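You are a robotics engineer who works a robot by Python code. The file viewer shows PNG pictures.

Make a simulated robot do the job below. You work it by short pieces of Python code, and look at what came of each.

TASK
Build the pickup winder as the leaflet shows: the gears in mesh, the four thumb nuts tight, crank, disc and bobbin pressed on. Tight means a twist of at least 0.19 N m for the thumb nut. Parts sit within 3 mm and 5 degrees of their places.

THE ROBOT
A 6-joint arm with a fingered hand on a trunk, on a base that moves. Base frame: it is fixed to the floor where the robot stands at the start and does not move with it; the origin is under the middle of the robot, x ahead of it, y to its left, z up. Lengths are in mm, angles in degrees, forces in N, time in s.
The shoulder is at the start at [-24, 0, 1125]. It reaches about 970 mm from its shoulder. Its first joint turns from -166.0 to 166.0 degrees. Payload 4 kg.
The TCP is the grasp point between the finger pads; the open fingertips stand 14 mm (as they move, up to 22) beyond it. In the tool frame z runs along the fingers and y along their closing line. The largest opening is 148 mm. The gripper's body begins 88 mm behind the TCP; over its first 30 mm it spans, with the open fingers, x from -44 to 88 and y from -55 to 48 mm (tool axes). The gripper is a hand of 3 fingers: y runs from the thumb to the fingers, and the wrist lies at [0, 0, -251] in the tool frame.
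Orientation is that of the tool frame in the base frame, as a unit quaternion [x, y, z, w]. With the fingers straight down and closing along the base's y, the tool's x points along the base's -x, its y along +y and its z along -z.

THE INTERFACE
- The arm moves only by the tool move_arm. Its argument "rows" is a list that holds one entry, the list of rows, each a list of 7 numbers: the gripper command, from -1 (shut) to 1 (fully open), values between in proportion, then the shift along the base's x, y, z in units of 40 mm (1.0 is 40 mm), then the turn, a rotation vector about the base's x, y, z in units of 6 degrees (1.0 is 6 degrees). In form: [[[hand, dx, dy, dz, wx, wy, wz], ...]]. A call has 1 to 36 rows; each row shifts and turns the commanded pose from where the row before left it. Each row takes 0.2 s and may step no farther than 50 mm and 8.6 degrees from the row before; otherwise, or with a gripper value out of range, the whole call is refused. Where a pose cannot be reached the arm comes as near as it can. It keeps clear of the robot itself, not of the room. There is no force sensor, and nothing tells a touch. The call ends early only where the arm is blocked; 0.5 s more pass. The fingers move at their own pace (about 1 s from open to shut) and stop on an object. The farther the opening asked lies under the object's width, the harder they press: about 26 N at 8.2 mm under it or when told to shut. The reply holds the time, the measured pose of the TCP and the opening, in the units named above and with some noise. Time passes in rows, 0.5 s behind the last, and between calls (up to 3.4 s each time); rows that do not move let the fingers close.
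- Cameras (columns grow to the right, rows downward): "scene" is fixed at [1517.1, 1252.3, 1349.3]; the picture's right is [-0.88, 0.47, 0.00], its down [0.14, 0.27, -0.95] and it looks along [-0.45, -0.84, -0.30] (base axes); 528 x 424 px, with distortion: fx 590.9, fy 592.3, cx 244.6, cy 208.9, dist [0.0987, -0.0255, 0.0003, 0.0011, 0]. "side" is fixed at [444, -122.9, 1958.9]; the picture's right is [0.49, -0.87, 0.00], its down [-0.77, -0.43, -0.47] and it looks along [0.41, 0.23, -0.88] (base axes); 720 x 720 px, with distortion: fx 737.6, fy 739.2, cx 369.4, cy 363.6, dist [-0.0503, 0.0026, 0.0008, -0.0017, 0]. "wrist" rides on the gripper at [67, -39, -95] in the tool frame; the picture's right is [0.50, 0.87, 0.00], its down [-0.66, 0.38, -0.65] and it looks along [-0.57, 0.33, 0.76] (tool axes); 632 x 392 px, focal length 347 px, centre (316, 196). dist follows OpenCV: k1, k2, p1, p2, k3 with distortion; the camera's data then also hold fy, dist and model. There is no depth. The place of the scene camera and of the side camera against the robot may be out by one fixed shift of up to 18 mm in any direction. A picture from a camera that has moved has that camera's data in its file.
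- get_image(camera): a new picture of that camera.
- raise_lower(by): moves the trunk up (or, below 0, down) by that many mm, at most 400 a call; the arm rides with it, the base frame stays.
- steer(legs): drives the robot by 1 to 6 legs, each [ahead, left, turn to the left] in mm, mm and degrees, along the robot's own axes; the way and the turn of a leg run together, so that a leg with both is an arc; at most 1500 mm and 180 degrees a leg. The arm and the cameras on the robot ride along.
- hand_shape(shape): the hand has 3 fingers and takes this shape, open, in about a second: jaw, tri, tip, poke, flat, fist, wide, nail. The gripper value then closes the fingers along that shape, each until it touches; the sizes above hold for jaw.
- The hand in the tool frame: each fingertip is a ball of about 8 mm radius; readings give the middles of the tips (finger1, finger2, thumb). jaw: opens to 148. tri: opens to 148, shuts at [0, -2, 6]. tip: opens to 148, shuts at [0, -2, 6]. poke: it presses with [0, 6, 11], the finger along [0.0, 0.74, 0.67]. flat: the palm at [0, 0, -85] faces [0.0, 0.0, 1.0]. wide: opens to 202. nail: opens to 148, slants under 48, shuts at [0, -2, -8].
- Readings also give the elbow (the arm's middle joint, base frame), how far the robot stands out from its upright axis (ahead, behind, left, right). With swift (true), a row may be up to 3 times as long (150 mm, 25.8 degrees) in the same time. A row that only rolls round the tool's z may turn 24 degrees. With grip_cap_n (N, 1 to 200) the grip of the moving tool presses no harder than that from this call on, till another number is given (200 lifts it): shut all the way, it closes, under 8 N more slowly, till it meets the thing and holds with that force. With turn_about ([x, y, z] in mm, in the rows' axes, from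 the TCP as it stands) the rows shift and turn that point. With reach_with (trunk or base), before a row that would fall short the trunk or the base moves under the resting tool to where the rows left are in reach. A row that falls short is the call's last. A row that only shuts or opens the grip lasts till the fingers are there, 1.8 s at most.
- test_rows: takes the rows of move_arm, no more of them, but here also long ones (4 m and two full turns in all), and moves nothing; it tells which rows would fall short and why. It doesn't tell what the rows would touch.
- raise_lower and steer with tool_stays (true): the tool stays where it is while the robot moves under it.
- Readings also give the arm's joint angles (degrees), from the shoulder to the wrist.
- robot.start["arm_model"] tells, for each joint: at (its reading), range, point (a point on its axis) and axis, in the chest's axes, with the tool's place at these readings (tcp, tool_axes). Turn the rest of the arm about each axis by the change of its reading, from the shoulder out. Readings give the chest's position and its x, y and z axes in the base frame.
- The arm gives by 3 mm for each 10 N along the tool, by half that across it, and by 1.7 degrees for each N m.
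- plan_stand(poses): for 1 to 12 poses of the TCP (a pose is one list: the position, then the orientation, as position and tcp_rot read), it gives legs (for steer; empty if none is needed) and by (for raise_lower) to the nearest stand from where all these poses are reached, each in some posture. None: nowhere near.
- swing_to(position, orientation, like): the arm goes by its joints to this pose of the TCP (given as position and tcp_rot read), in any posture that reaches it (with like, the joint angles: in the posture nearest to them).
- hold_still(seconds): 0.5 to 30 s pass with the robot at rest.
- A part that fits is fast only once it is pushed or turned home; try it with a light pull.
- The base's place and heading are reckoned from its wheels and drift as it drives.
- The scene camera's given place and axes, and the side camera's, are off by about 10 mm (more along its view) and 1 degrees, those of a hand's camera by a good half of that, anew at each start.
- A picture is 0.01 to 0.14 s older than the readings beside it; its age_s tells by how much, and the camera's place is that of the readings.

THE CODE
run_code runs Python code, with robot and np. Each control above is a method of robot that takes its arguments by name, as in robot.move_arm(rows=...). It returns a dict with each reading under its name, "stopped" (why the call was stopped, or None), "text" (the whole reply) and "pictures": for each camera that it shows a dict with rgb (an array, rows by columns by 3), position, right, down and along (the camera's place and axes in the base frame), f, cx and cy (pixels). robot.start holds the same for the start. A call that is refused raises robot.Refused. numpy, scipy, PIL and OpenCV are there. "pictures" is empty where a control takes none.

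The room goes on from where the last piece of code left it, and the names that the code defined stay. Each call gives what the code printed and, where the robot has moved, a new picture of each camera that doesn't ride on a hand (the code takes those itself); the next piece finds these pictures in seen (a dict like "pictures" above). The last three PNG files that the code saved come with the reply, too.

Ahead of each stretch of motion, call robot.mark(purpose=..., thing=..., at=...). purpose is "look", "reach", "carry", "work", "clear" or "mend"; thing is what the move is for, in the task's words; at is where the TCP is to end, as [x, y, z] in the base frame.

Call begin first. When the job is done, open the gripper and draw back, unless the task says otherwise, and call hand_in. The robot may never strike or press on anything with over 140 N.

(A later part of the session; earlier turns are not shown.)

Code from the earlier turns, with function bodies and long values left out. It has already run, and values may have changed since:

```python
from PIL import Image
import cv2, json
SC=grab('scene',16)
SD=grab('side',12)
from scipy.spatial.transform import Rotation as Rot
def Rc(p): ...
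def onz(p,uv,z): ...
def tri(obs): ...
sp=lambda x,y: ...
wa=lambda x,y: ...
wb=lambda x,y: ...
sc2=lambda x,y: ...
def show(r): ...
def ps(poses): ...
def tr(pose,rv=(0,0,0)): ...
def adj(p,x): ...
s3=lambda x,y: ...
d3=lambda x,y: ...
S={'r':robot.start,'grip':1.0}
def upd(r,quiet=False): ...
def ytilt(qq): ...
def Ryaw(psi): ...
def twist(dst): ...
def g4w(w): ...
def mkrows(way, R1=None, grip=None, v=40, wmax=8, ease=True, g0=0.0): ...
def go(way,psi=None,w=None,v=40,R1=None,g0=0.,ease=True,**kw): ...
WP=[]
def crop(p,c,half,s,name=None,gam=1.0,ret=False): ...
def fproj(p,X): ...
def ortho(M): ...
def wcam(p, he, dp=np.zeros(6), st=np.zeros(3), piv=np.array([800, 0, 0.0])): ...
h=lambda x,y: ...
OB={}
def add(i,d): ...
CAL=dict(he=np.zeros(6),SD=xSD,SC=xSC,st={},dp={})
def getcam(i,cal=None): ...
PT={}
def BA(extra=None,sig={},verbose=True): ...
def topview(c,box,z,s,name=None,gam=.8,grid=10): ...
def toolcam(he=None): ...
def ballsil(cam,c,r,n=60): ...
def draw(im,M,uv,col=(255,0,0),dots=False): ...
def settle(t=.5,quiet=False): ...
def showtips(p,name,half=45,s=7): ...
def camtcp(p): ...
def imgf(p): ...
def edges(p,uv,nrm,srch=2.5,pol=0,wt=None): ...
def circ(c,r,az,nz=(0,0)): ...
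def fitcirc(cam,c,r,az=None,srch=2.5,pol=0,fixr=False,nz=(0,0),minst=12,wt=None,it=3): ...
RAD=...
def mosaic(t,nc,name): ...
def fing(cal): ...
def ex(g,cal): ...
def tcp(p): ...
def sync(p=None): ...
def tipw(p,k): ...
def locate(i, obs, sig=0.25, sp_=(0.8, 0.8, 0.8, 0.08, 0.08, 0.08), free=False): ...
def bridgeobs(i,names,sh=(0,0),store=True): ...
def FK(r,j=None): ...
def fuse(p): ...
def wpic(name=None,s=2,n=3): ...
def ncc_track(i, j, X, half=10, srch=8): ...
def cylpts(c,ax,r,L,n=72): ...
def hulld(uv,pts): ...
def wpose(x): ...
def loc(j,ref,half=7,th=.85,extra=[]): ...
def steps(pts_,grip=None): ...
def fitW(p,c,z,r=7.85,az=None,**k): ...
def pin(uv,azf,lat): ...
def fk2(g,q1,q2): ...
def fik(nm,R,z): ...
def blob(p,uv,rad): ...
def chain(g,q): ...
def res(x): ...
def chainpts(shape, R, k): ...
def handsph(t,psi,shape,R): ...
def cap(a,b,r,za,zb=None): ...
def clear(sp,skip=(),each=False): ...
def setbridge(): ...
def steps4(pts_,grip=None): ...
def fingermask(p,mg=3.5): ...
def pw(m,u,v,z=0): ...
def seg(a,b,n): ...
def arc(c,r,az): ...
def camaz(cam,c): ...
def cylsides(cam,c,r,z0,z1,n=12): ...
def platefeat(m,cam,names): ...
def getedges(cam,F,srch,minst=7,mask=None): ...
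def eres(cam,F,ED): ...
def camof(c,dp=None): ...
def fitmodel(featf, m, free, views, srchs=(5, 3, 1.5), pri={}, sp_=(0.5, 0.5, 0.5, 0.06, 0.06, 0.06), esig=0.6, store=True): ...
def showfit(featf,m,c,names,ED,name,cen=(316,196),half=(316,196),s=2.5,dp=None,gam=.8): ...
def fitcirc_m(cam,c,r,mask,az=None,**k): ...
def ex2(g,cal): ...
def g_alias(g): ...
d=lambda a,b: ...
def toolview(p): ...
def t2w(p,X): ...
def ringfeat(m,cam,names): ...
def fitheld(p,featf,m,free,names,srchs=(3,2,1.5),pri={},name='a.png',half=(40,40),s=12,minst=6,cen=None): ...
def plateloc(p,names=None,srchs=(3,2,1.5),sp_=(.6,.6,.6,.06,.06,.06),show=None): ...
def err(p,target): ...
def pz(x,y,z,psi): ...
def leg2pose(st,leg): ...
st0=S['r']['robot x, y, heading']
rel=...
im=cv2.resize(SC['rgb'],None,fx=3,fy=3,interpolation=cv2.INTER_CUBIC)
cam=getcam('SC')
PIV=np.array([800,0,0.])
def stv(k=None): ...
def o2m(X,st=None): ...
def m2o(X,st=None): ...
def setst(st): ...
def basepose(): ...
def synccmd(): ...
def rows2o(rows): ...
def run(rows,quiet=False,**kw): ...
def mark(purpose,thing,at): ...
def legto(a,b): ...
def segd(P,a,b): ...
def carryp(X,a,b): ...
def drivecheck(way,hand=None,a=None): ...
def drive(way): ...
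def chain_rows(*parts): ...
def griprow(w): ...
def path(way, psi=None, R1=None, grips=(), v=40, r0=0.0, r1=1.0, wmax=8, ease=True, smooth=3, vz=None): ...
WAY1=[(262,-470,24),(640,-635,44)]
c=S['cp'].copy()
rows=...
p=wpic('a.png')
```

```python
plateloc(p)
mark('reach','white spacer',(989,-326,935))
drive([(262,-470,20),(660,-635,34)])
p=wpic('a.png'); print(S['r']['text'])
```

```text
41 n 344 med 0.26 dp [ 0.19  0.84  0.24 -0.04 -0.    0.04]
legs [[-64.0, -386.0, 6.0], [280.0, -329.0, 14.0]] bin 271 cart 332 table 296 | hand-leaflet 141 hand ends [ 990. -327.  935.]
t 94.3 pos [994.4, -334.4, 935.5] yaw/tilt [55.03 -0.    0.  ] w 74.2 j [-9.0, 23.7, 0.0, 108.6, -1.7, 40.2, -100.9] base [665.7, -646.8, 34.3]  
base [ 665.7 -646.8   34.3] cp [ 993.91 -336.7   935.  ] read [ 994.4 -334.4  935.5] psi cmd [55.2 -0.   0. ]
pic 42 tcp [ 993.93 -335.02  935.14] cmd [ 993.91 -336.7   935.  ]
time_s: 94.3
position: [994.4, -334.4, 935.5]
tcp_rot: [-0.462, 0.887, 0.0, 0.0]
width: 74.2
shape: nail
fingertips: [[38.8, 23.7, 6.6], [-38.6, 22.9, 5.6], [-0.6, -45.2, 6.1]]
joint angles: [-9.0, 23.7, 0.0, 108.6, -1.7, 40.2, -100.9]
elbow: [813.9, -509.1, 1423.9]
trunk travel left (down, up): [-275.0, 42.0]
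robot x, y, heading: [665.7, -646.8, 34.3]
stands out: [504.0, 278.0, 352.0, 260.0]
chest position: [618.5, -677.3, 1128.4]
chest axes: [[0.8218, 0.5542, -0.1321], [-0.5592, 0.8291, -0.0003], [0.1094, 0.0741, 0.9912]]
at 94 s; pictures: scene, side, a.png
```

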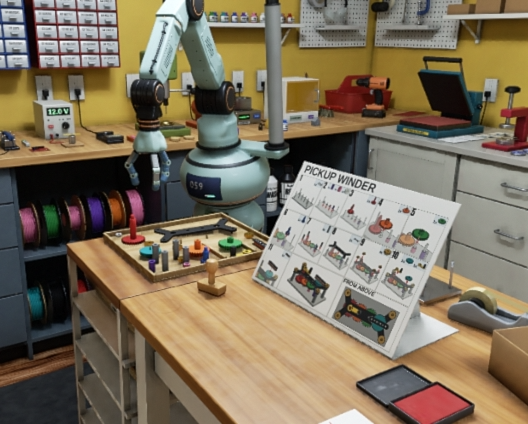

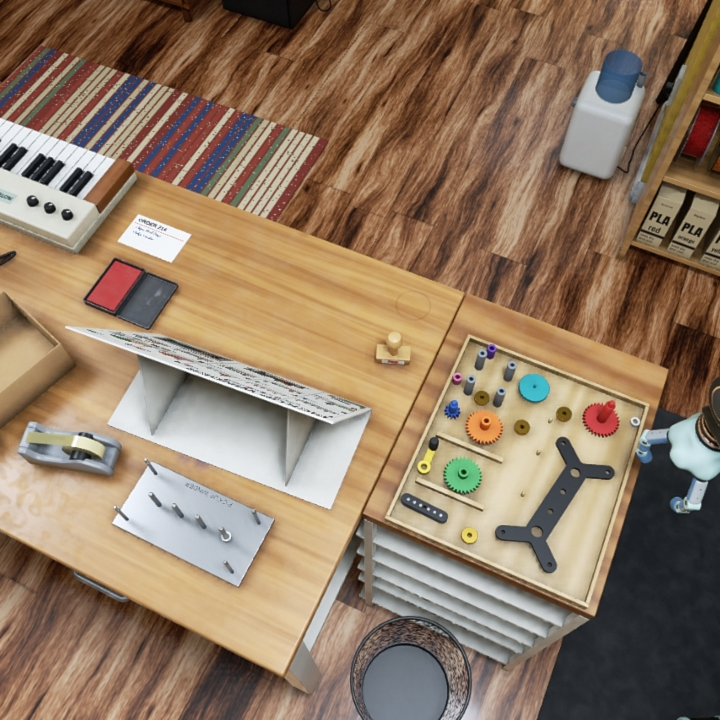

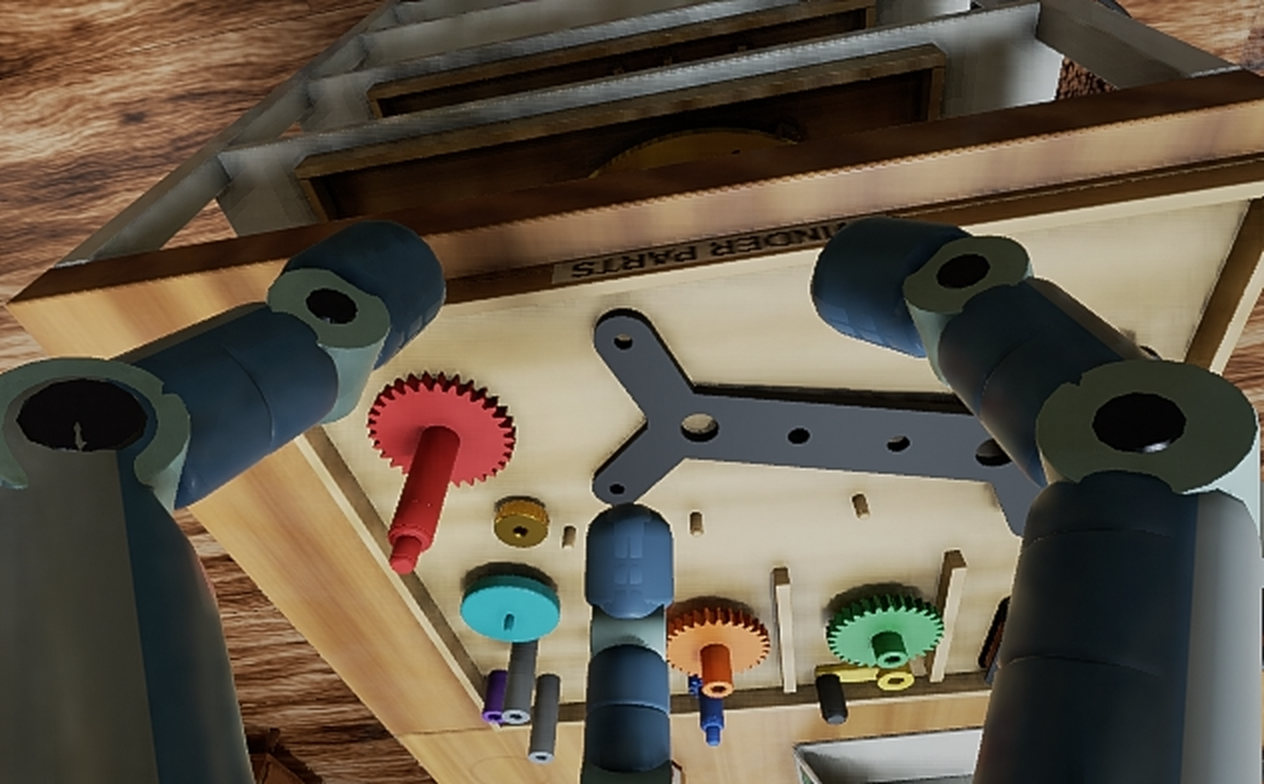

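```python
print({k:np.round(v,1).tolist() for k,v in PT.items()}); print(RAD); print(OB.keys() if hasattr(OB,'keys') else type(OB))
cam=getcam(42); im,M=crop(cam,(316,196),(316,196),2.4,gam=.8,ret=True)
for k,v in PT.items():
    if (v-cam['position'])@cam['along']>20:
        u=fproj(cam,v)@M[:,:2].T+M[:,2]
        if np.abs(u).max()<3000: cv2.circle(im,(int(u[0]),int(u[1])),3,(255,0,255),-1); cv2.putText(im,k,(int(u[0])+4,int(u[1])),0,.5,(255,255,255),1)
Image.fromarray(im).save('a.png')
```

```text
{'red top': [1085.8, -214.0, 879.5], 'purple top': [1107.2, 7.3, 832.4], 'post a': [1077.7, 14.8, 854.8], 'post b': [1082.3, -38.8, 854.9], 'post c': [1023.0, 9.9, 854.8], 'post d': [1028.2, -43.7, 854.9], 'pink': [1031.8, 37.0, 824.1], 'blue': [972.9, 16.2, 848.1], 'orange': [970.7, -44.5, 846.1], 'green': [875.2, -50.8, 836.3], 'wash1': [1110.5, -267.7, 813.9], 'teal pin': [1078.5, -89.3, 830.1], 'crank knob': [897.9, 15.2, 836.9], 'crank ring': [857.1, 12.1, 817.9], 'nut1': [792.3, -104.4, 818.2], 'nut3': [1062.0, -154.5, 818.2], 'bF': [973.3, -212.4, 814.9], 'bN': [848.5, -195.7, 822.1], 'stamp': [1020.3, 157.8, 871.0], 'wash2': [798.7, -248.0, 814.0], 'cnr': [545.8, 172.3, 810.6], 'cfr': [662.6, 182.1, 810.6], 'snr': [560.8, 193.2, 873.7], 'sfr': [645.9, 198.8, 876.5], 'a4': [600.9, 230.6, 865.8], 'cnl': [528.3, 405.0, 810.6], 'cfl': [643.7, 412.4, 810.6], 'snl': [546.1, 388.1, 874.7], 'bin': [612.4, -129.7, -2.3], 'leaftopR': [705.6, 531.3, 1065.4], 'leaftopL': [765.6, 120.5, 1066.0], 'bNR': [809.2, -233.7, 823.9], 'bNL': [820.0, -149.1, 824.3], 'bs1': [890.1, -201.3, 819.7], 'bs2': [931.8, -206.9, 817.3], 'bFR': [1001.8, -258.9, 812.7], 'bFL': [1013.2, -174.2, 812.7], 'nut2': [1002.3, -101.2, 818.2], 'trA': [779.8, -310.9, 819.2], 'trB': [785.8, -310.3, 819.2], 'peg1':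 [898.3, -150.8, 816.9], 'bNR_0': [808.5, -236.5, 824.2], 'bNL_0': [818.3, -151.8, 824.4], 'bN_0': [847.3, -198.1, 822.3], 'bs1_0': [889.1, -203.0, 819.8], 'bs2_0': [930.1, -208.2, 817.6], 'bF_0': [972.3, -213.0, 815.0], 'bFL_0': [1011.7, -174.5, 812.6], 'bFR_0': [1001.4, -259.5, 812.7]}
{'bNR': 3.45, 'bNL': 3.45, 'bFR': 3.3, 'bFL': 3.3, 'bs1': 4.35, 'bs2': 4.3, 'bN': 9.05, 'bF': 7.9, 'wash2': 4.4, 'wash1': 4.4, 'nut1': 3, 'nut2': 3, 'nut3': 3, 'green': 4.3, 'orange': 4.3}
dict_keys(['red top', 'purple top', 'post a', 'post b', 'post c', 'post d', 'pink', 'blue', 'orange', 'green', 'wash1', 'teal pin', 'crank knob', 'crank ring', 'nut1', 'nut3', 'stamp', 'wash2', 'cnr', 'cfr', 'snr', 'sfr', 'a4', 'cnl', 'cfl', 'snl', 'bin', 'leaftopR', 'leaftopL', 'nut2', 'trA', 'trB', 'peg1', 'bNR_0', 'bN_0', 'bs1_0', 'bs2_0', 'bF_0', 'bNL_0', 'bFL_0', 'bFR_0', 'bNR', 'bNL', 'bN', 'bs1', 'bs2', 'bF', 'bFR', 'bFL'])
at 94 s; pictures: a.png
```

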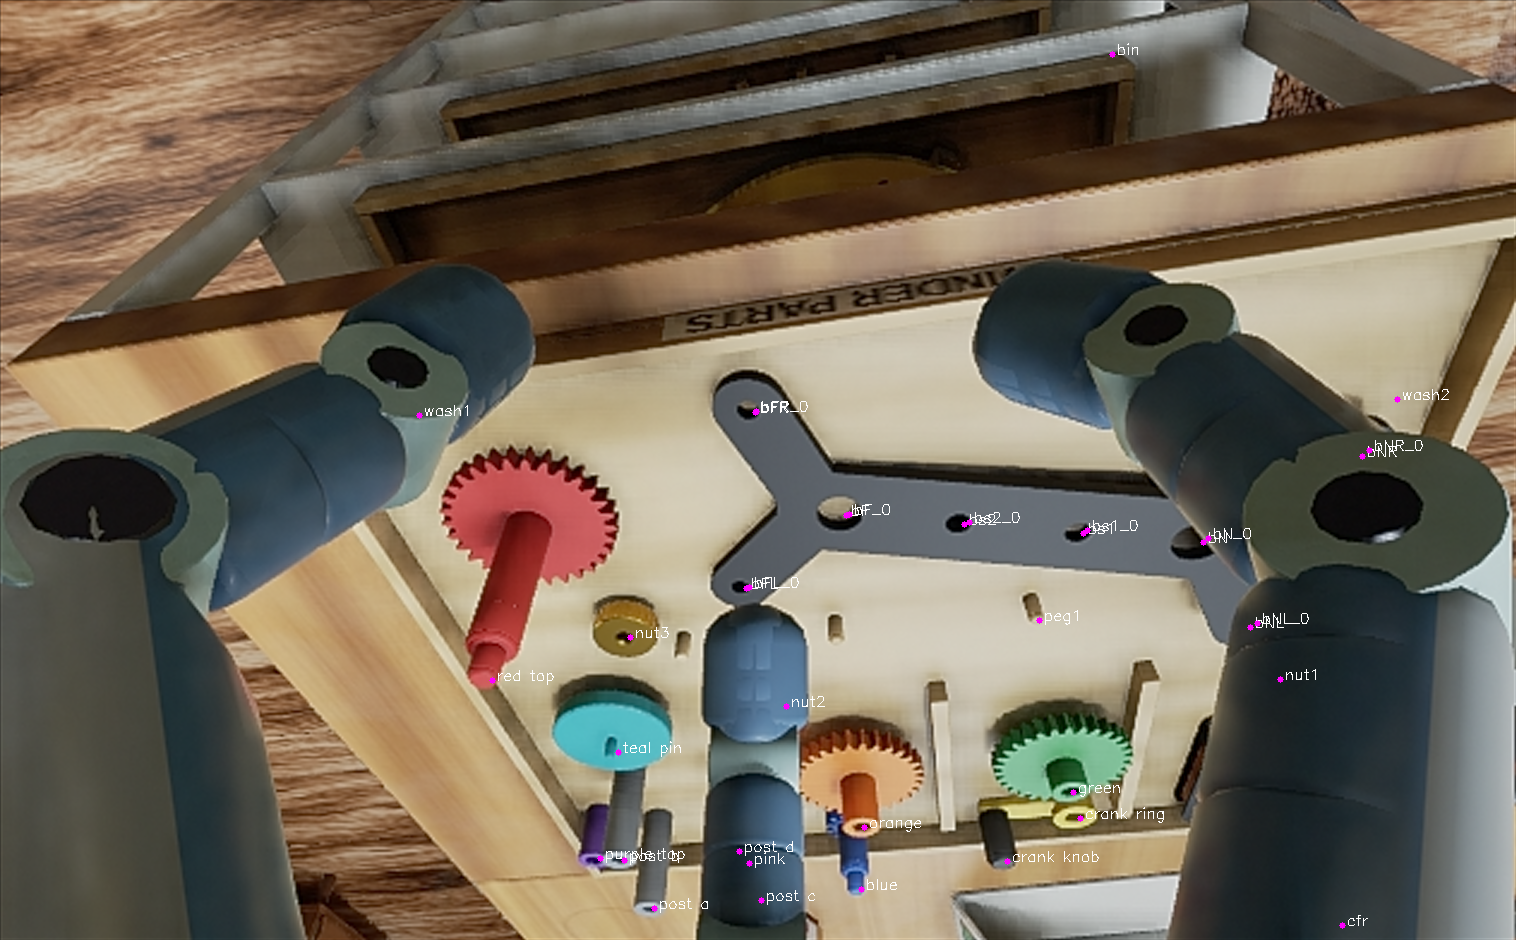

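```python
def bridge_nz():
    Q=np.array([PT[n] for n in('bN','bF','bNR','bNL','bFR','bFL')]); return np.linalg.lstsq(np.c_[Q[:,:2]-Q[:,:2].mean(0),np.ones(6)],Q[:,2],rcond=None)[0][:2]
def ptfeat(m,cam,names):
    F={}; az=np.arange(0,360,12.)
    for n in names:
        nz=bridge_nz() if n[0]=='b' and n!='blue' else (0,0); F[n]=(circ(PT[n],RAD[n],az,nz),circ(PT[n],RAD[n],az+1,nz))
    return F
def gradscore(cam,F,mask):
    G=cam['gs']; X=np.vstack([f[0] for f in F.values()]); X2=np.vstack([f[1] for f in F.values()])
    uv=fproj(cam,X); tg=fproj(cam,X2)-uv; nn=np.stack([tg[:,1],-tg[:,0]],1); nn/=np.linalg.norm(nn,axis=1)[:,None]+1e-12
    ok=(uv[:,0]>3)&(uv[:,0]<628)&(uv[:,1]>3)&(uv[:,1]<388)&((X-cam['position'])@cam['along']>20); ui=np.round(uv[ok]).astype(int); m=~mask[ui[:,1],ui[:,0]]; ui=ui[m]; nn=nn[ok][m]
    g=np.linalg.norm(G[0][ui[:,1],ui[:,0]]*nn[:,:1]+G[1][ui[:,1],ui[:,0]]*nn[:,1:],axis=1); return np.sqrt(g).sum()
def reloc(p,featf,m,names,rng=14,ang=(-1,-.5,0,.5,1),step=1.5,show=None):
    # first picture of a stand: search the drift, fit it, and put it into the stand
    i=p['id']; CAL['dp'][i]=np.zeros(6); B=cv2.GaussianBlur(p['f32'],(0,0),1.3); gs=(cv2.Sobel(B,cv2.CV_32F,1,0)/8,cv2.Sobel(B,cv2.CV_32F,0,1)/8); mk=fingermask(p); F=featf(m,getcam(i),names); best=(-1,)
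    for a in ang:
        for dx in np.arange(-rng,rng+.1,step):
            for dy in np.arange(-rng,rng+.1,step):
                cam=camof(i,np.array([dx,dy,0,0,0,a])); cam['gs']=gs; s_=gradscore(cam,F,mk)
                if s_>best[0]: best=(s_,dx,dy,a)
    CAL['dp'][i]=np.array([best[1],best[2],0,0,0,best[3]]); absorb(p)
    fitmodel(featf,m,[],{i:names},srchs=(3,2),sp_=(4,4,.6,.08,.08,.6)); absorb(p)
    _,ED,_=fitmodel(featf,m,[],{i:names},srchs=(1.5,),sp_=(1,1,.6,.08,.08,.1)); print('st',stv(),'base',basepose(),'tcp',tcp(p)[0],'cmd',S['cp'])
    if show: showfit(featf,m,i,names,ED[i],show,s=2.2)
def absorb(p):
    i=p['id']; dp=CAL['dp'][i].copy(); want=getcam(i)['position']; st=stv().copy(); st[2]+=dp[5]; dp[[0,1,5]]=0; CAL['dp'][i]=dp
    st[:2]+=(want-wcam(p,CAL['he'],dp,st)['position'])[:2]; setst(st)
reloc(WP[42],ptfeat,{},['bFR','bFL','bF','bs1','bs2','bN','nut3','green','orange'],rng=9)
mark('reach','white spacer',(1130,-312,822))
run(path([[1080,-322,925],[1130,-312,862]],psi=64,v=35))
p=wpic('a.png')
```

```text
42 n 215 med 0.19 dp [ 1.35  1.2   0.02 -0.02 -0.05  0.36]
42 n 220 med 0.19 dp [ 0.04  0.04  0.01 -0.02 -0.04  0.01]
st [-2.11  1.64 -0.14] base [ 662.01 -644.83   34.16] tcp [ 991.11 -333.86  935.13] cmd [ 990.97 -335.53  935.  ]
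t 96.2 pos [1133.0, -308.8, 861.7] yaw/tilt [64.17 -0.12  0.19] w 74.3 j [-1.4, 45.7, 0.0, 79.2, -0.1, 47.6, -118.7] base [666.0, -646.9, 34.3]  
pic 43 tcp [1130.96 -309.64  861.58] cmd [1130. -312.  862.]
at 96 s; pictures: scene, side, a.png
```

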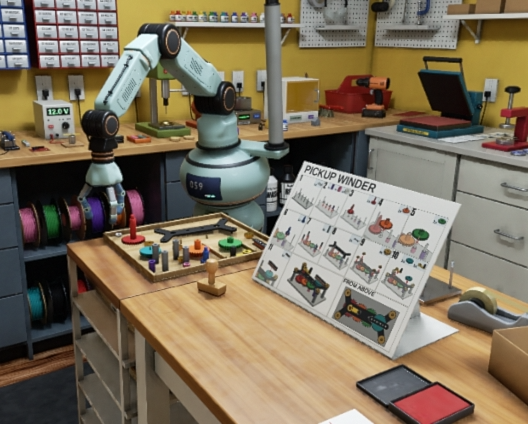

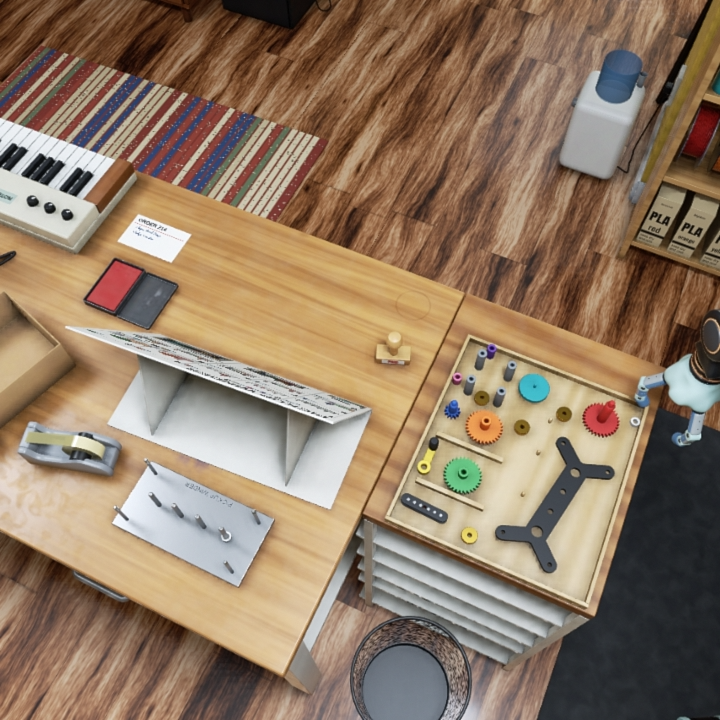

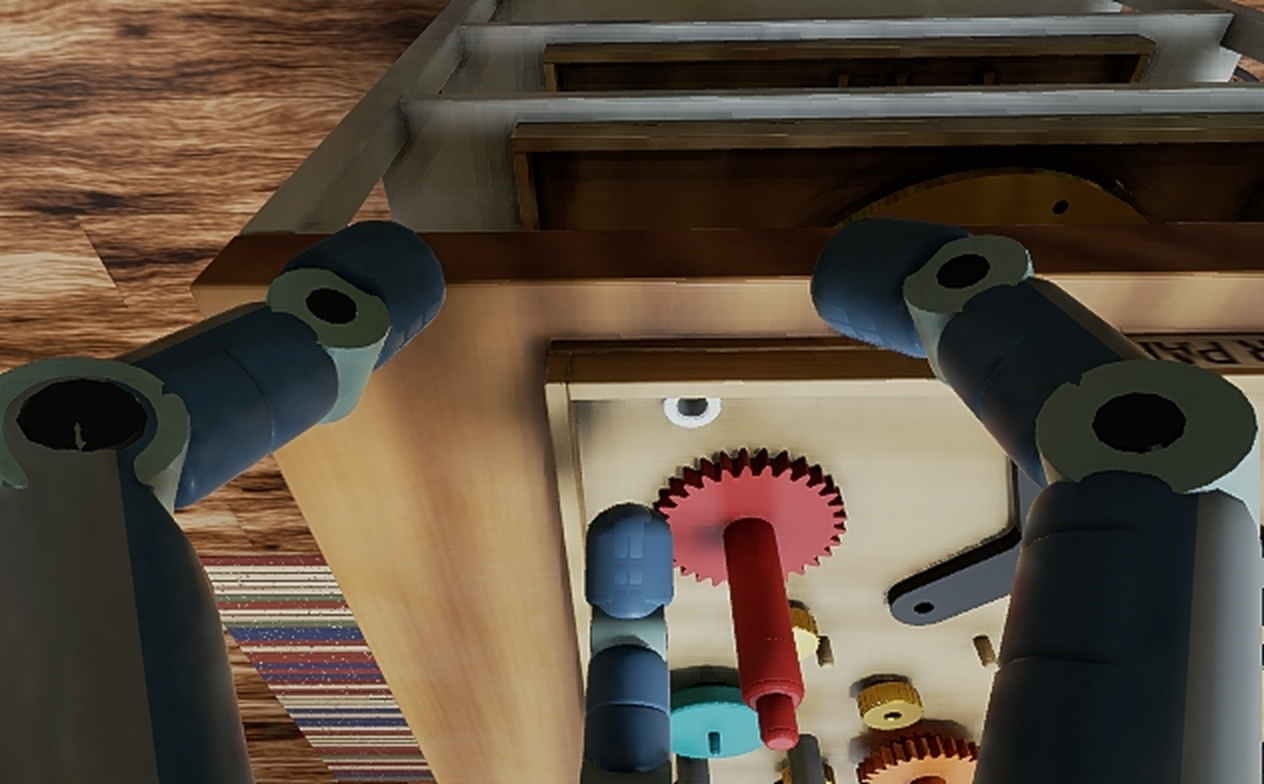

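```python
TM=dict(x=785.5,y=-304.5,th=4.8,L=356.,W=324.,t=6.,z=819.2)
def tw(m,a,b,z=0):
    t=np.radians(m['th']); a,b,z=np.broadcast_arrays(np.array(a,float),np.array(b,float),np.array(z,float))
    return np.stack([m['x']+a*np.cos(t)-b*np.sin(t),m['y']+a*np.sin(t)+b*np.cos(t),m['z']+z],-1)
def trayfeat(m,cam,names):
    F={}; L,W_,t=m['L'],m['W'],m['t']
    E={'iR':((3,0),(L-3,0)),'oR':((-3,-t),(L+3,-t)),'iL':((3,W_),(L-3,W_)),'oL':((-3,W_+t),(L+3,W_+t)),'iN':((0,3),(0,W_-3)),'oN':((-t,0),(-t,W_)),'iF':((L,3),(L,W_-3)),'oF':((L+t,0),(L+t,W_))}
    for n in names:
        if n in E: F[n]=seg(tw(m,*E[n][0]),tw(m,*E[n][1]),70)
        else: F.update(ptfeat(m,cam,[n]))
    return F
WALLS=['iR','oR','iL','oL','iN','oN','iF','oF']
imgf(SD)
t=[showfit(trayfeat,TM,43,WALLS,None,None,(400,260),(160,110),4),showfit(trayfeat,TM,'SD',WALLS,None,None,(525,470),(160,150),4)]
Image.fromarray(t[0]).save('a.png'); Image.fromarray(t[1]).save('b.png')
print(tw(TM,TM['L'],0),tw(TM,TM['L'],TM['W']))
cam=getcam(43); print([onz(cam,h(*q),819.2).round(1) for q in [(570,400),(568,382),(546,382),(800,398),(800,380)]])
```

```text
[1140.25 -274.71  819.2 ] [1113.14   48.15  819.2 ]
[array([1144.3, -272.8,  819.2]), array([1144.9, -278.9,  819.2]), array([1150.5, -278.5,  819.2]), array([1084.1, -277.9,  819.2]), array([1085.5, -283.9,  819.2])]
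at 96 s; pictures: a.png, b.png
```

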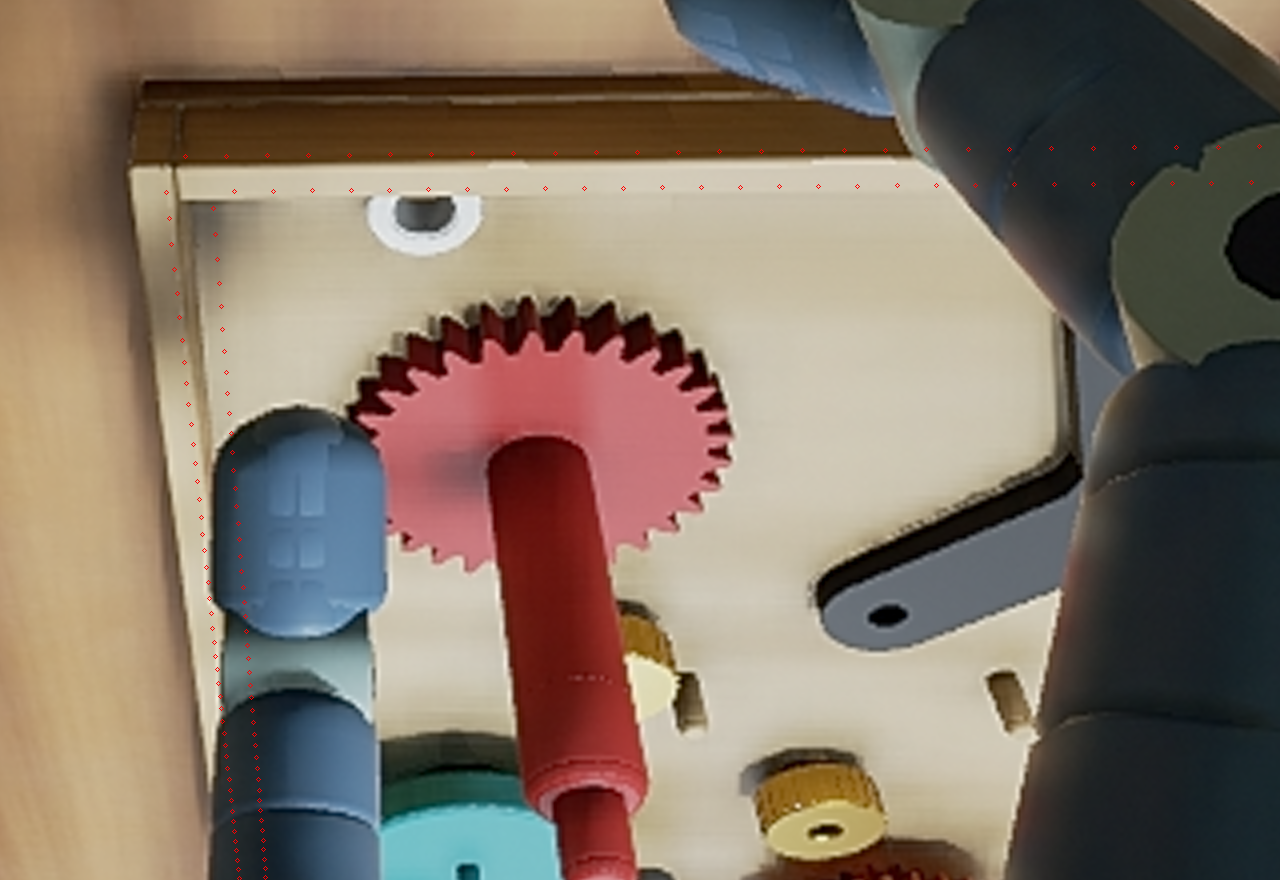

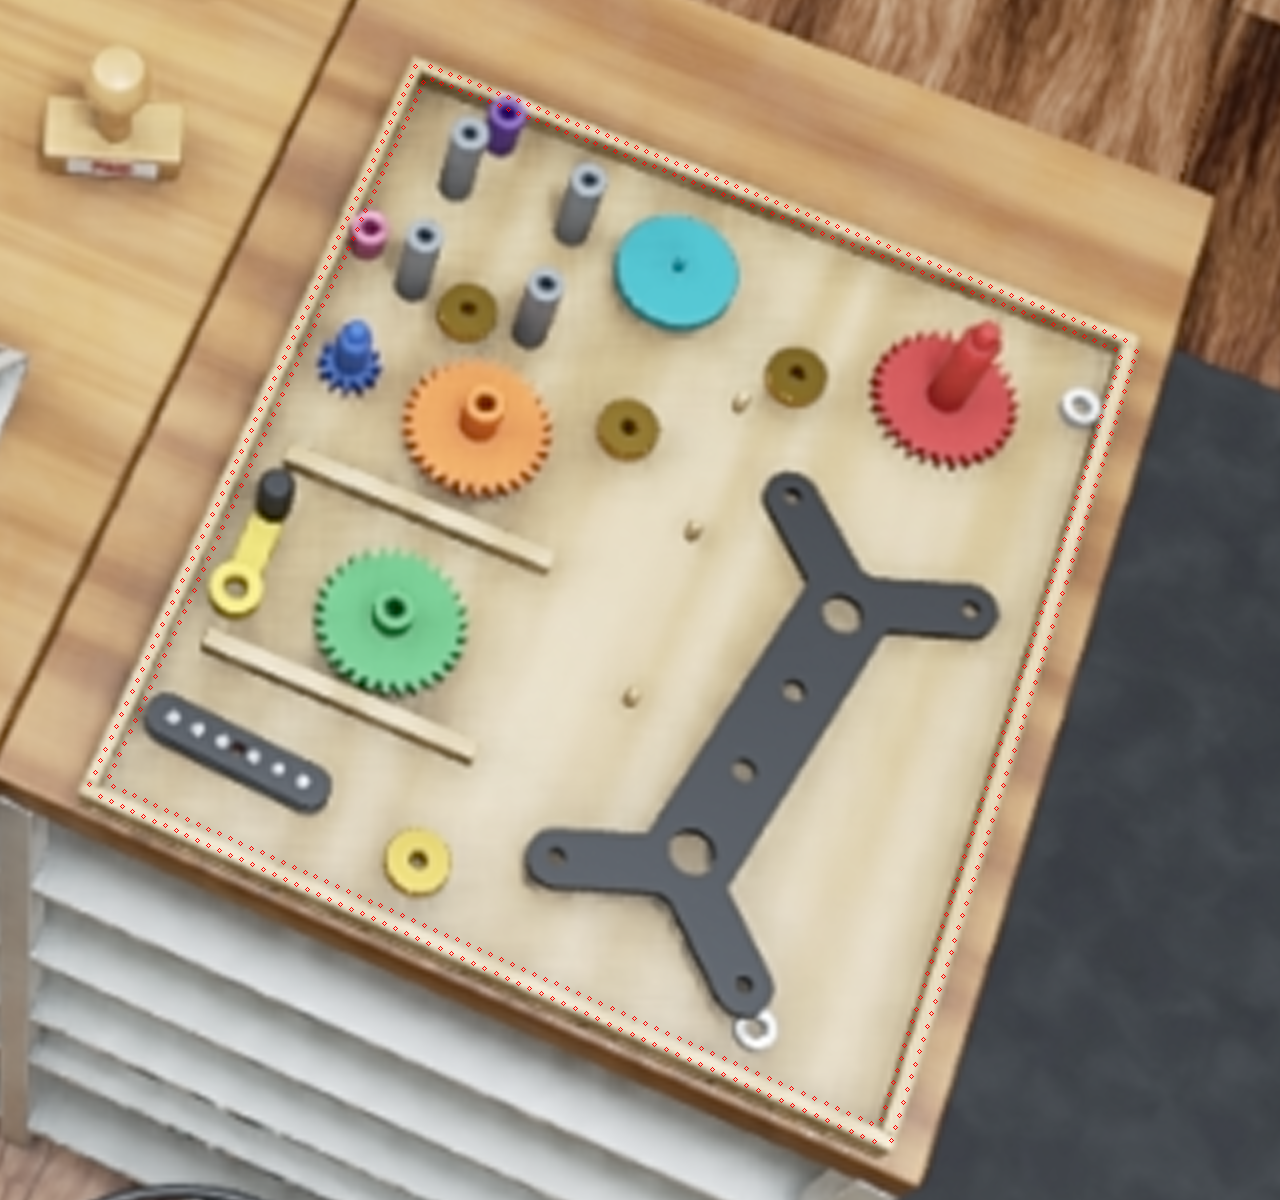

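```python
TM['L']=359.8; TM['th']=5.0; TM['W']=325
PT['nut2'][2]=PT['nut3'][2]=818.2
TM,ED,dps=fitmodel(trayfeat,TM,['x','y','th','L','W','z','t'],{43:['iR','oR','iF','oF','bFL','nut2'],42:WALLS+['bFR','bFL','bF','bs1','bs2','bN','nut3','green','orange'],2:WALLS,3:WALLS,28:['iR','oR','iN','oN'],30:['iR','oR','iN','oN'],'SD':['iN','oN','iF','iL','oL','oR']},srchs=(2.5,1.5,1.2),pri={'z':1,'t':.3})
print({k:round(float(v),2) for k,v in TM.items()})
showfit(trayfeat,TM,43,WALLS+['bFL','nut2'],ED[43],'a.png',(400,260),(160,110),4)
def tinv(X): 
    t=np.radians(TM['th']); d=np.array(X[:2])-[TM['x'],TM['y']]; return np.array([d[0]*np.cos(t)+d[1]*np.sin(t),-d[0]*np.sin(t)+d[1]*np.cos(t)])
f=fitW(WP[43],onz(getcam(43),h(692,404),813.95),813.95,az=np.arange(0,190,6.)); print(tinv(f['c']),TM['L'])
print('tip',tipw(WP[43],1),tinv(tipw(WP[43],1)))
```

```text
43 n 118 med 0.21 dp [ 0.2   0.2   0.11 -0.05 -0.03  0.02]
42 n 451 med 0.17 dp [ 0.37 -0.05 -0.14  0.01 -0.01  0.07]
2 n 380 med 0.15 dp [ 0.58  0.18 -0.23  0.07  0.12 -0.01]
3 n 151 med 0.14 dp [-0.35  0.2  -0.28  0.    0.01 -0.02]
28 n 102 med 0.27 dp [ 1.18 -0.04  0.56  0.02 -0.04 -0.06]
30 n 83 med 0.14 dp [-1.57  0.17  0.39  0.    0.04 -0.04]
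SD n 420 med 0.11 dp [-1.72 -1.39 -1.49  0.12 -0.15  0.03]
{'x': 785.35, 'y': -304.55, 'th': 5.03, 'L': 361.42, 'W': 327.71, 't': 5.67, 'z': 819.02}
circle [1111.31 -268.23  813.95] r 7.79 rms 0.10 n 32 rel tcp [-19.87  41.28 -47.67]
[327.89   7.58] 361.4153705072182
tip [1127.48 -264.79  856.03] [344.3   9.6]
at 96 s; pictures: a.png
```

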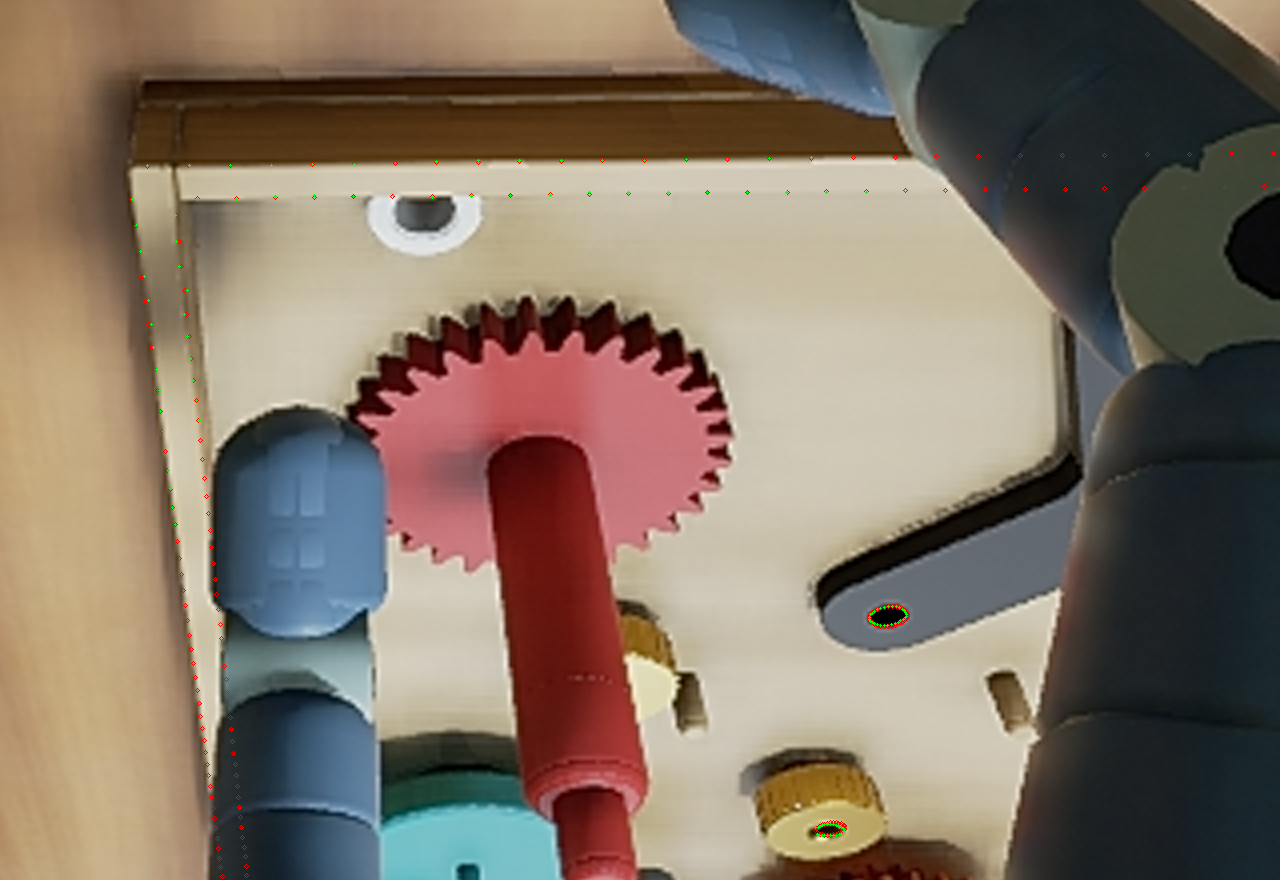

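```python
PT['wash1']=f['c'].copy()
F2=np.array([38.9,22.7,0])
def offs(p=None): return tcp(p or WP[-1])[0]-S['cp']
def tippose(a,b,z,psi,off):
    t=tw(TM,a,b); t[2]=z; return [*(t-Rot.from_euler('z',psi,degrees=True).apply(F2)-off),psi]
off=offs(); print(off)
pl=[tippose(344.5+1.5*s,9.6+.9*min(1,2*s),861.6+(821.6-861.6)*u,64+30*s,off) for s,u in[(.1,.06),(.3,.2),(.55,.4),(.8,.6),(1,.78),(1,.92),(1,1)]]
run(steps4(pl))
p=wpic('a.png'); 
def trayloc(p,names,show=None,sp_=(.8,.8,.6,.06,.06,.06),srchs=(3,2,1.5)):
    _,ED,_=fitmodel(trayfeat,TM,[],{p['id']:names},srchs=srchs,sp_=sp_)
    if show: showfit(trayfeat,TM,p['id'],names,ED[p['id']],show,s=2.2)
trayloc(p,['iR','oR','iF','oF'])
tp=t2w(p,F2+[0,0,-6]); print('tip',tp,tinv(tp),'off',offs())
```

```text
[ 1.18  2.48 -0.38]
t 97.9 pos [1155.7, -302.8, 823.0] yaw/tilt [93.81  0.15  0.33] w 74.3 j [-0.7, 52.9, 0.0, 71.6, 0.1, 48.2, -149.1] base [666.0, -646.9, 34.3]  
pic 44 tcp [1153.66 -302.84  822.13] cmd [1153.28 -303.44  821.98]
44 n 107 med 0.17 dp [ 0.67  0.47  0.14  0.03 -0.01  0.04]
tip [1129.14 -264.97  816.49] [345.93   9.27] off [1.02 1.08 0.32]
at 98 s; pictures: scene, side, a.png
```

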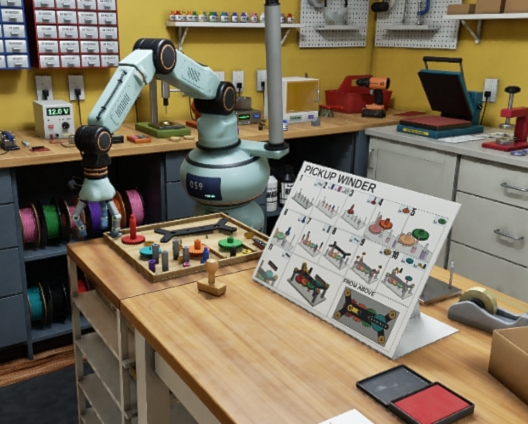

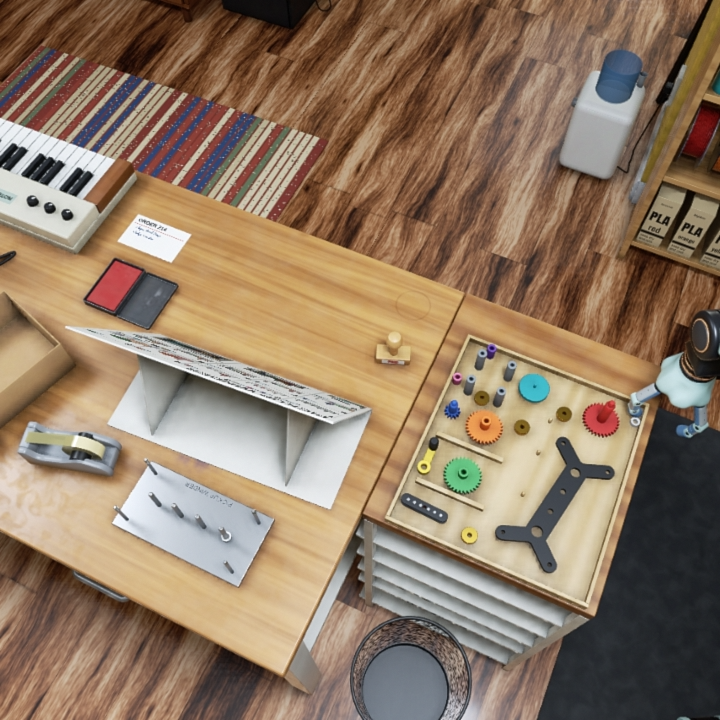

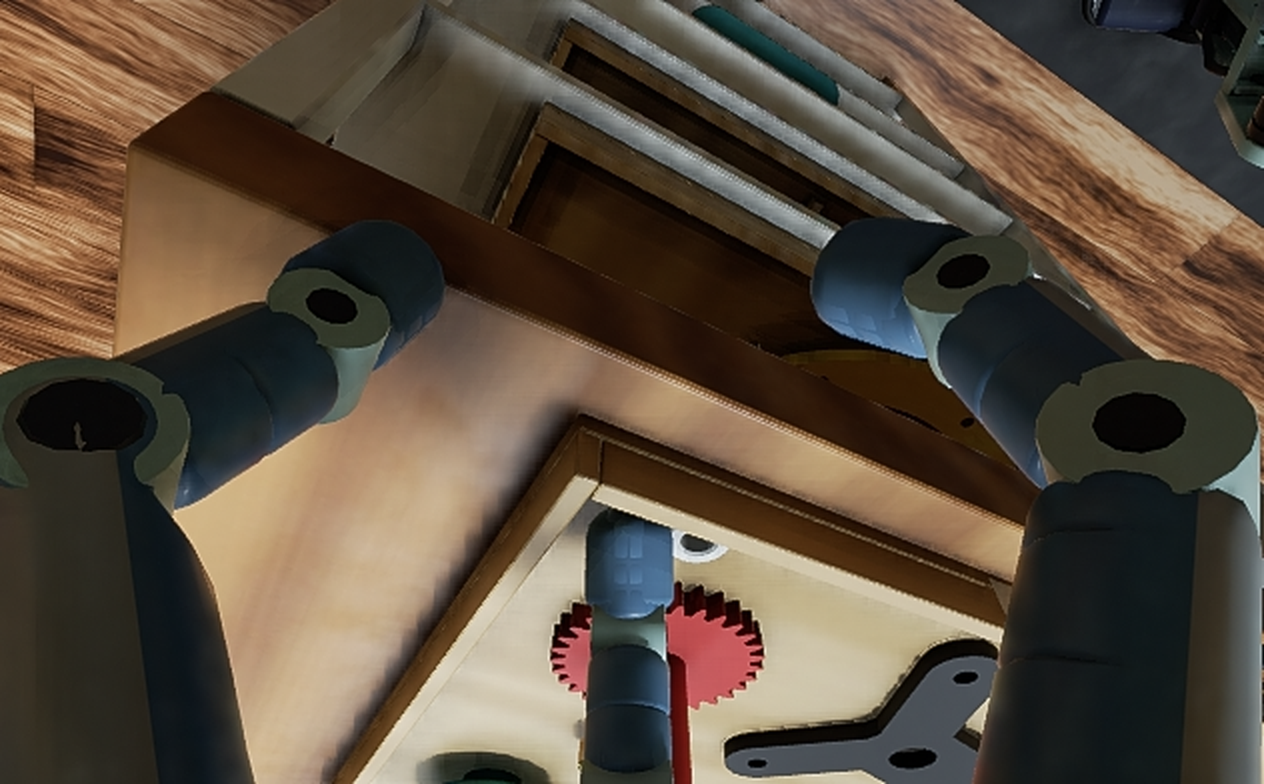

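```python
mark('work','white spacer',(1095,-306,821))
off=offs()
pl=[tippose(344.2,7.6,821.0,94,off)]+[tippose(344.2-11*s,7.2,820.9,94-64*s,off) for s in np.linspace(0,1,10)[1:]]
run(steps4(pl))
p=wpic(); trayloc(p,['iR','oR','iF','oF','bFR'])
tp=t2w(p,F2+[0,0,-6]); print('tip',tp,tinv(tp),'off',offs(),S['r']['fingertips'])
crop(p,(330,270),(90,70),7,'a.png',gam=.8)
f=fitW(p,tw(TM,317,10),813.95,az=np.arange(70,200,6.),srch=5); print(tinv(f['c']))
```

```text
t 100.4 pos [1094.7, -306.1, 820.7] yaw/tilt [30.02  0.03 -0.11] w 74.3 j [-3.9, 46.3, 0.0, 86.8, -0.9, 39.1, -81.5] base [666.0, -646.9, 34.3]  
pic 45 tcp [1092.84 -306.36  820.89] cmd [1093.28 -308.34  820.58]
45 n 70 med 0.20 dp [-0.01  0.16  0.14 -0.01  0.02 -0.01]
tip [1115.21 -267.13  815.13] [331.87   8.34] off [-0.46  2.12  0.43] [[38.8, 23.7, 6.6], [-38.6, 22.9, 5.6], [-0.6, -45.2, 6.1]]
circle [1100.48 -269.54  813.95] r 8.08 rms 0.07 n 22 rel tcp [ 7.65 36.68 -7.06]
[316.98   7.23]
at 100 s; pictures: scene, side, a.png
```

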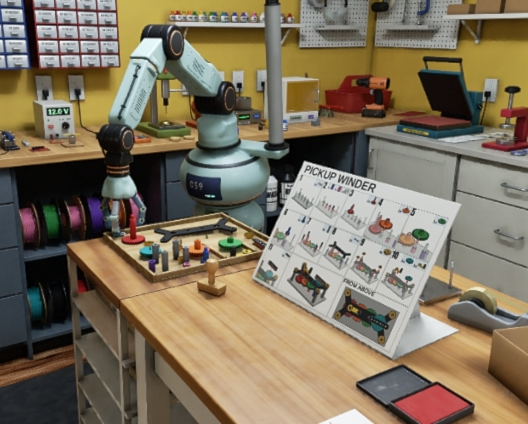

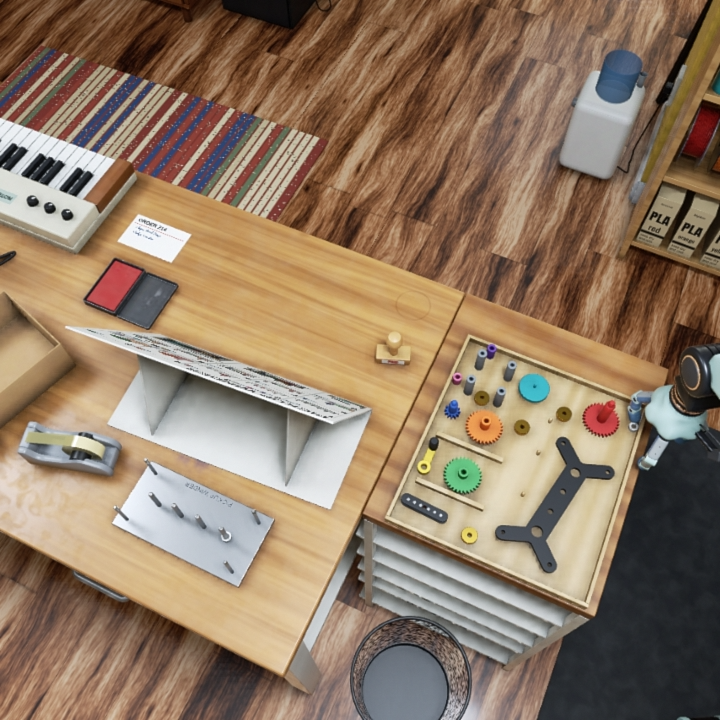

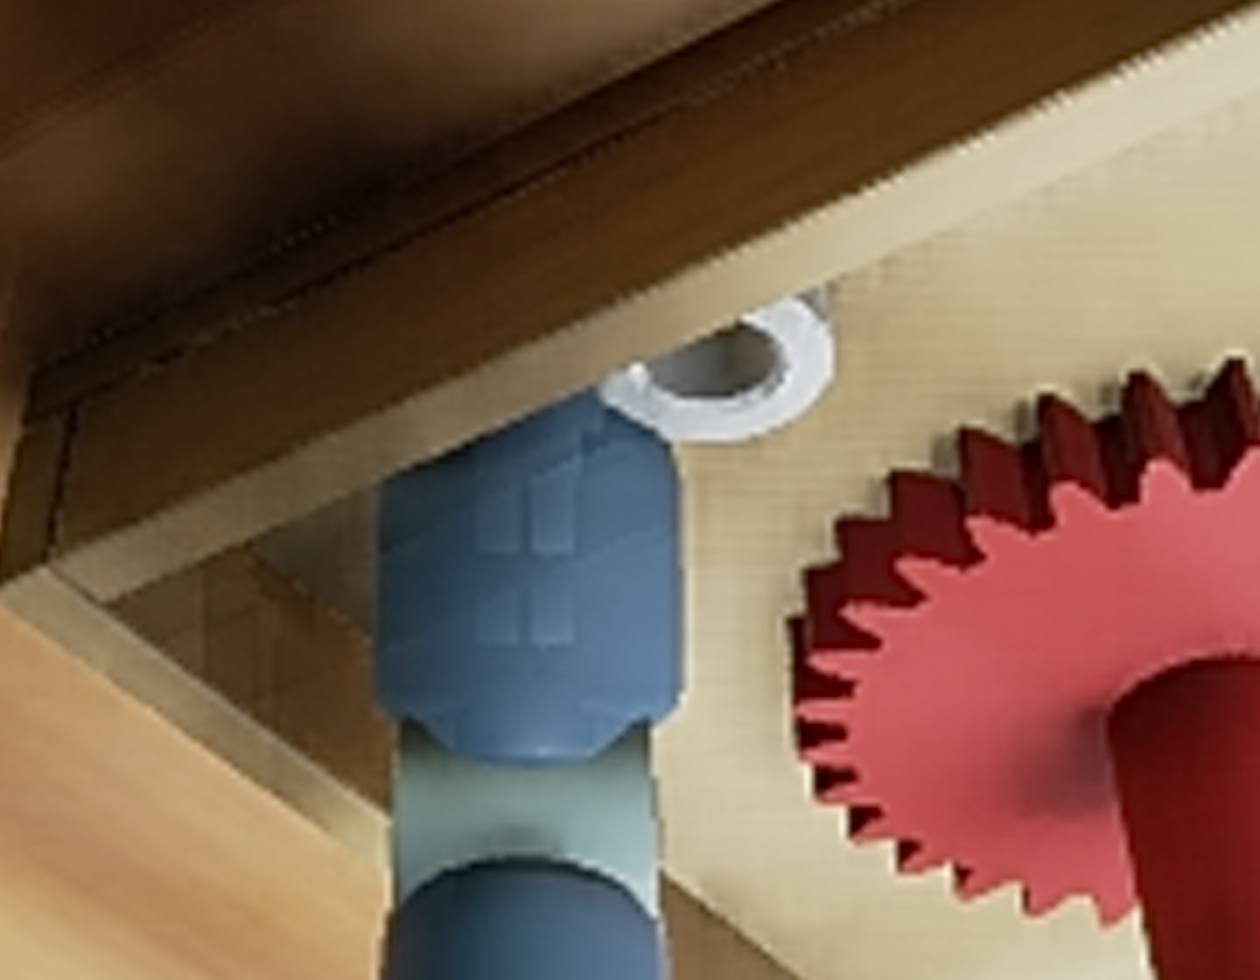

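```python
off=offs()
pl=[tippose(332.2,6.4,820.7,30,off),tippose(331.5,5.4,820.7,30,off)]+[tippose(331.5-24*s,5.4,820.7,30,off) for s in np.linspace(0,1,7)[1:]]
run(steps4(pl))
p=wpic(); trayloc(p,['iR','oR','iF','oF','bFR'])
tp=t2w(p,F2+[0,0,-6]); print('tip',tp,tinv(tp),'off',offs(),S['r']['fingertips'])
crop(p,(330,270),(90,70),7,'a.png',gam=.8)
f=fitW(p,tw(TM,tinv(tp)[0]-14.5,9.5),813.95,az=np.arange(90,200,6.),srch=6); print(tinv(f['c']))
```

```text
t 102.3 pos [1073.8, -311.8, 821.0] yaw/tilt [30.13  0.06 -0.22] w 74.8 j [-4.9, 43.9, 0.0, 92.3, -1.1, 35.8, -80.5] base [666.0, -646.9, 34.3]  
pic 46 tcp [1070.65 -311.17  820.71] cmd [1069.32 -313.42  820.27]
46 n 58 med 0.15 dp [ 0.21 -0.35 -0.11 -0.    0.01 -0.02]
tip [1093.18 -272.39  814.76] [309.46   5.03] off [1.55 1.88 0.32] [[38.8, 23.7, 6.6], [-39.7, 24.0, 6.3], [-0.6, -45.2, 6.1]]
circle [1078.11 -271.23  813.95] r 8.01 rms 0.07 n 19 rel tcp [ 7.25 40.31 -6.63]
[294.55   7.51]
at 103 s; pictures: scene, side, a.png
```

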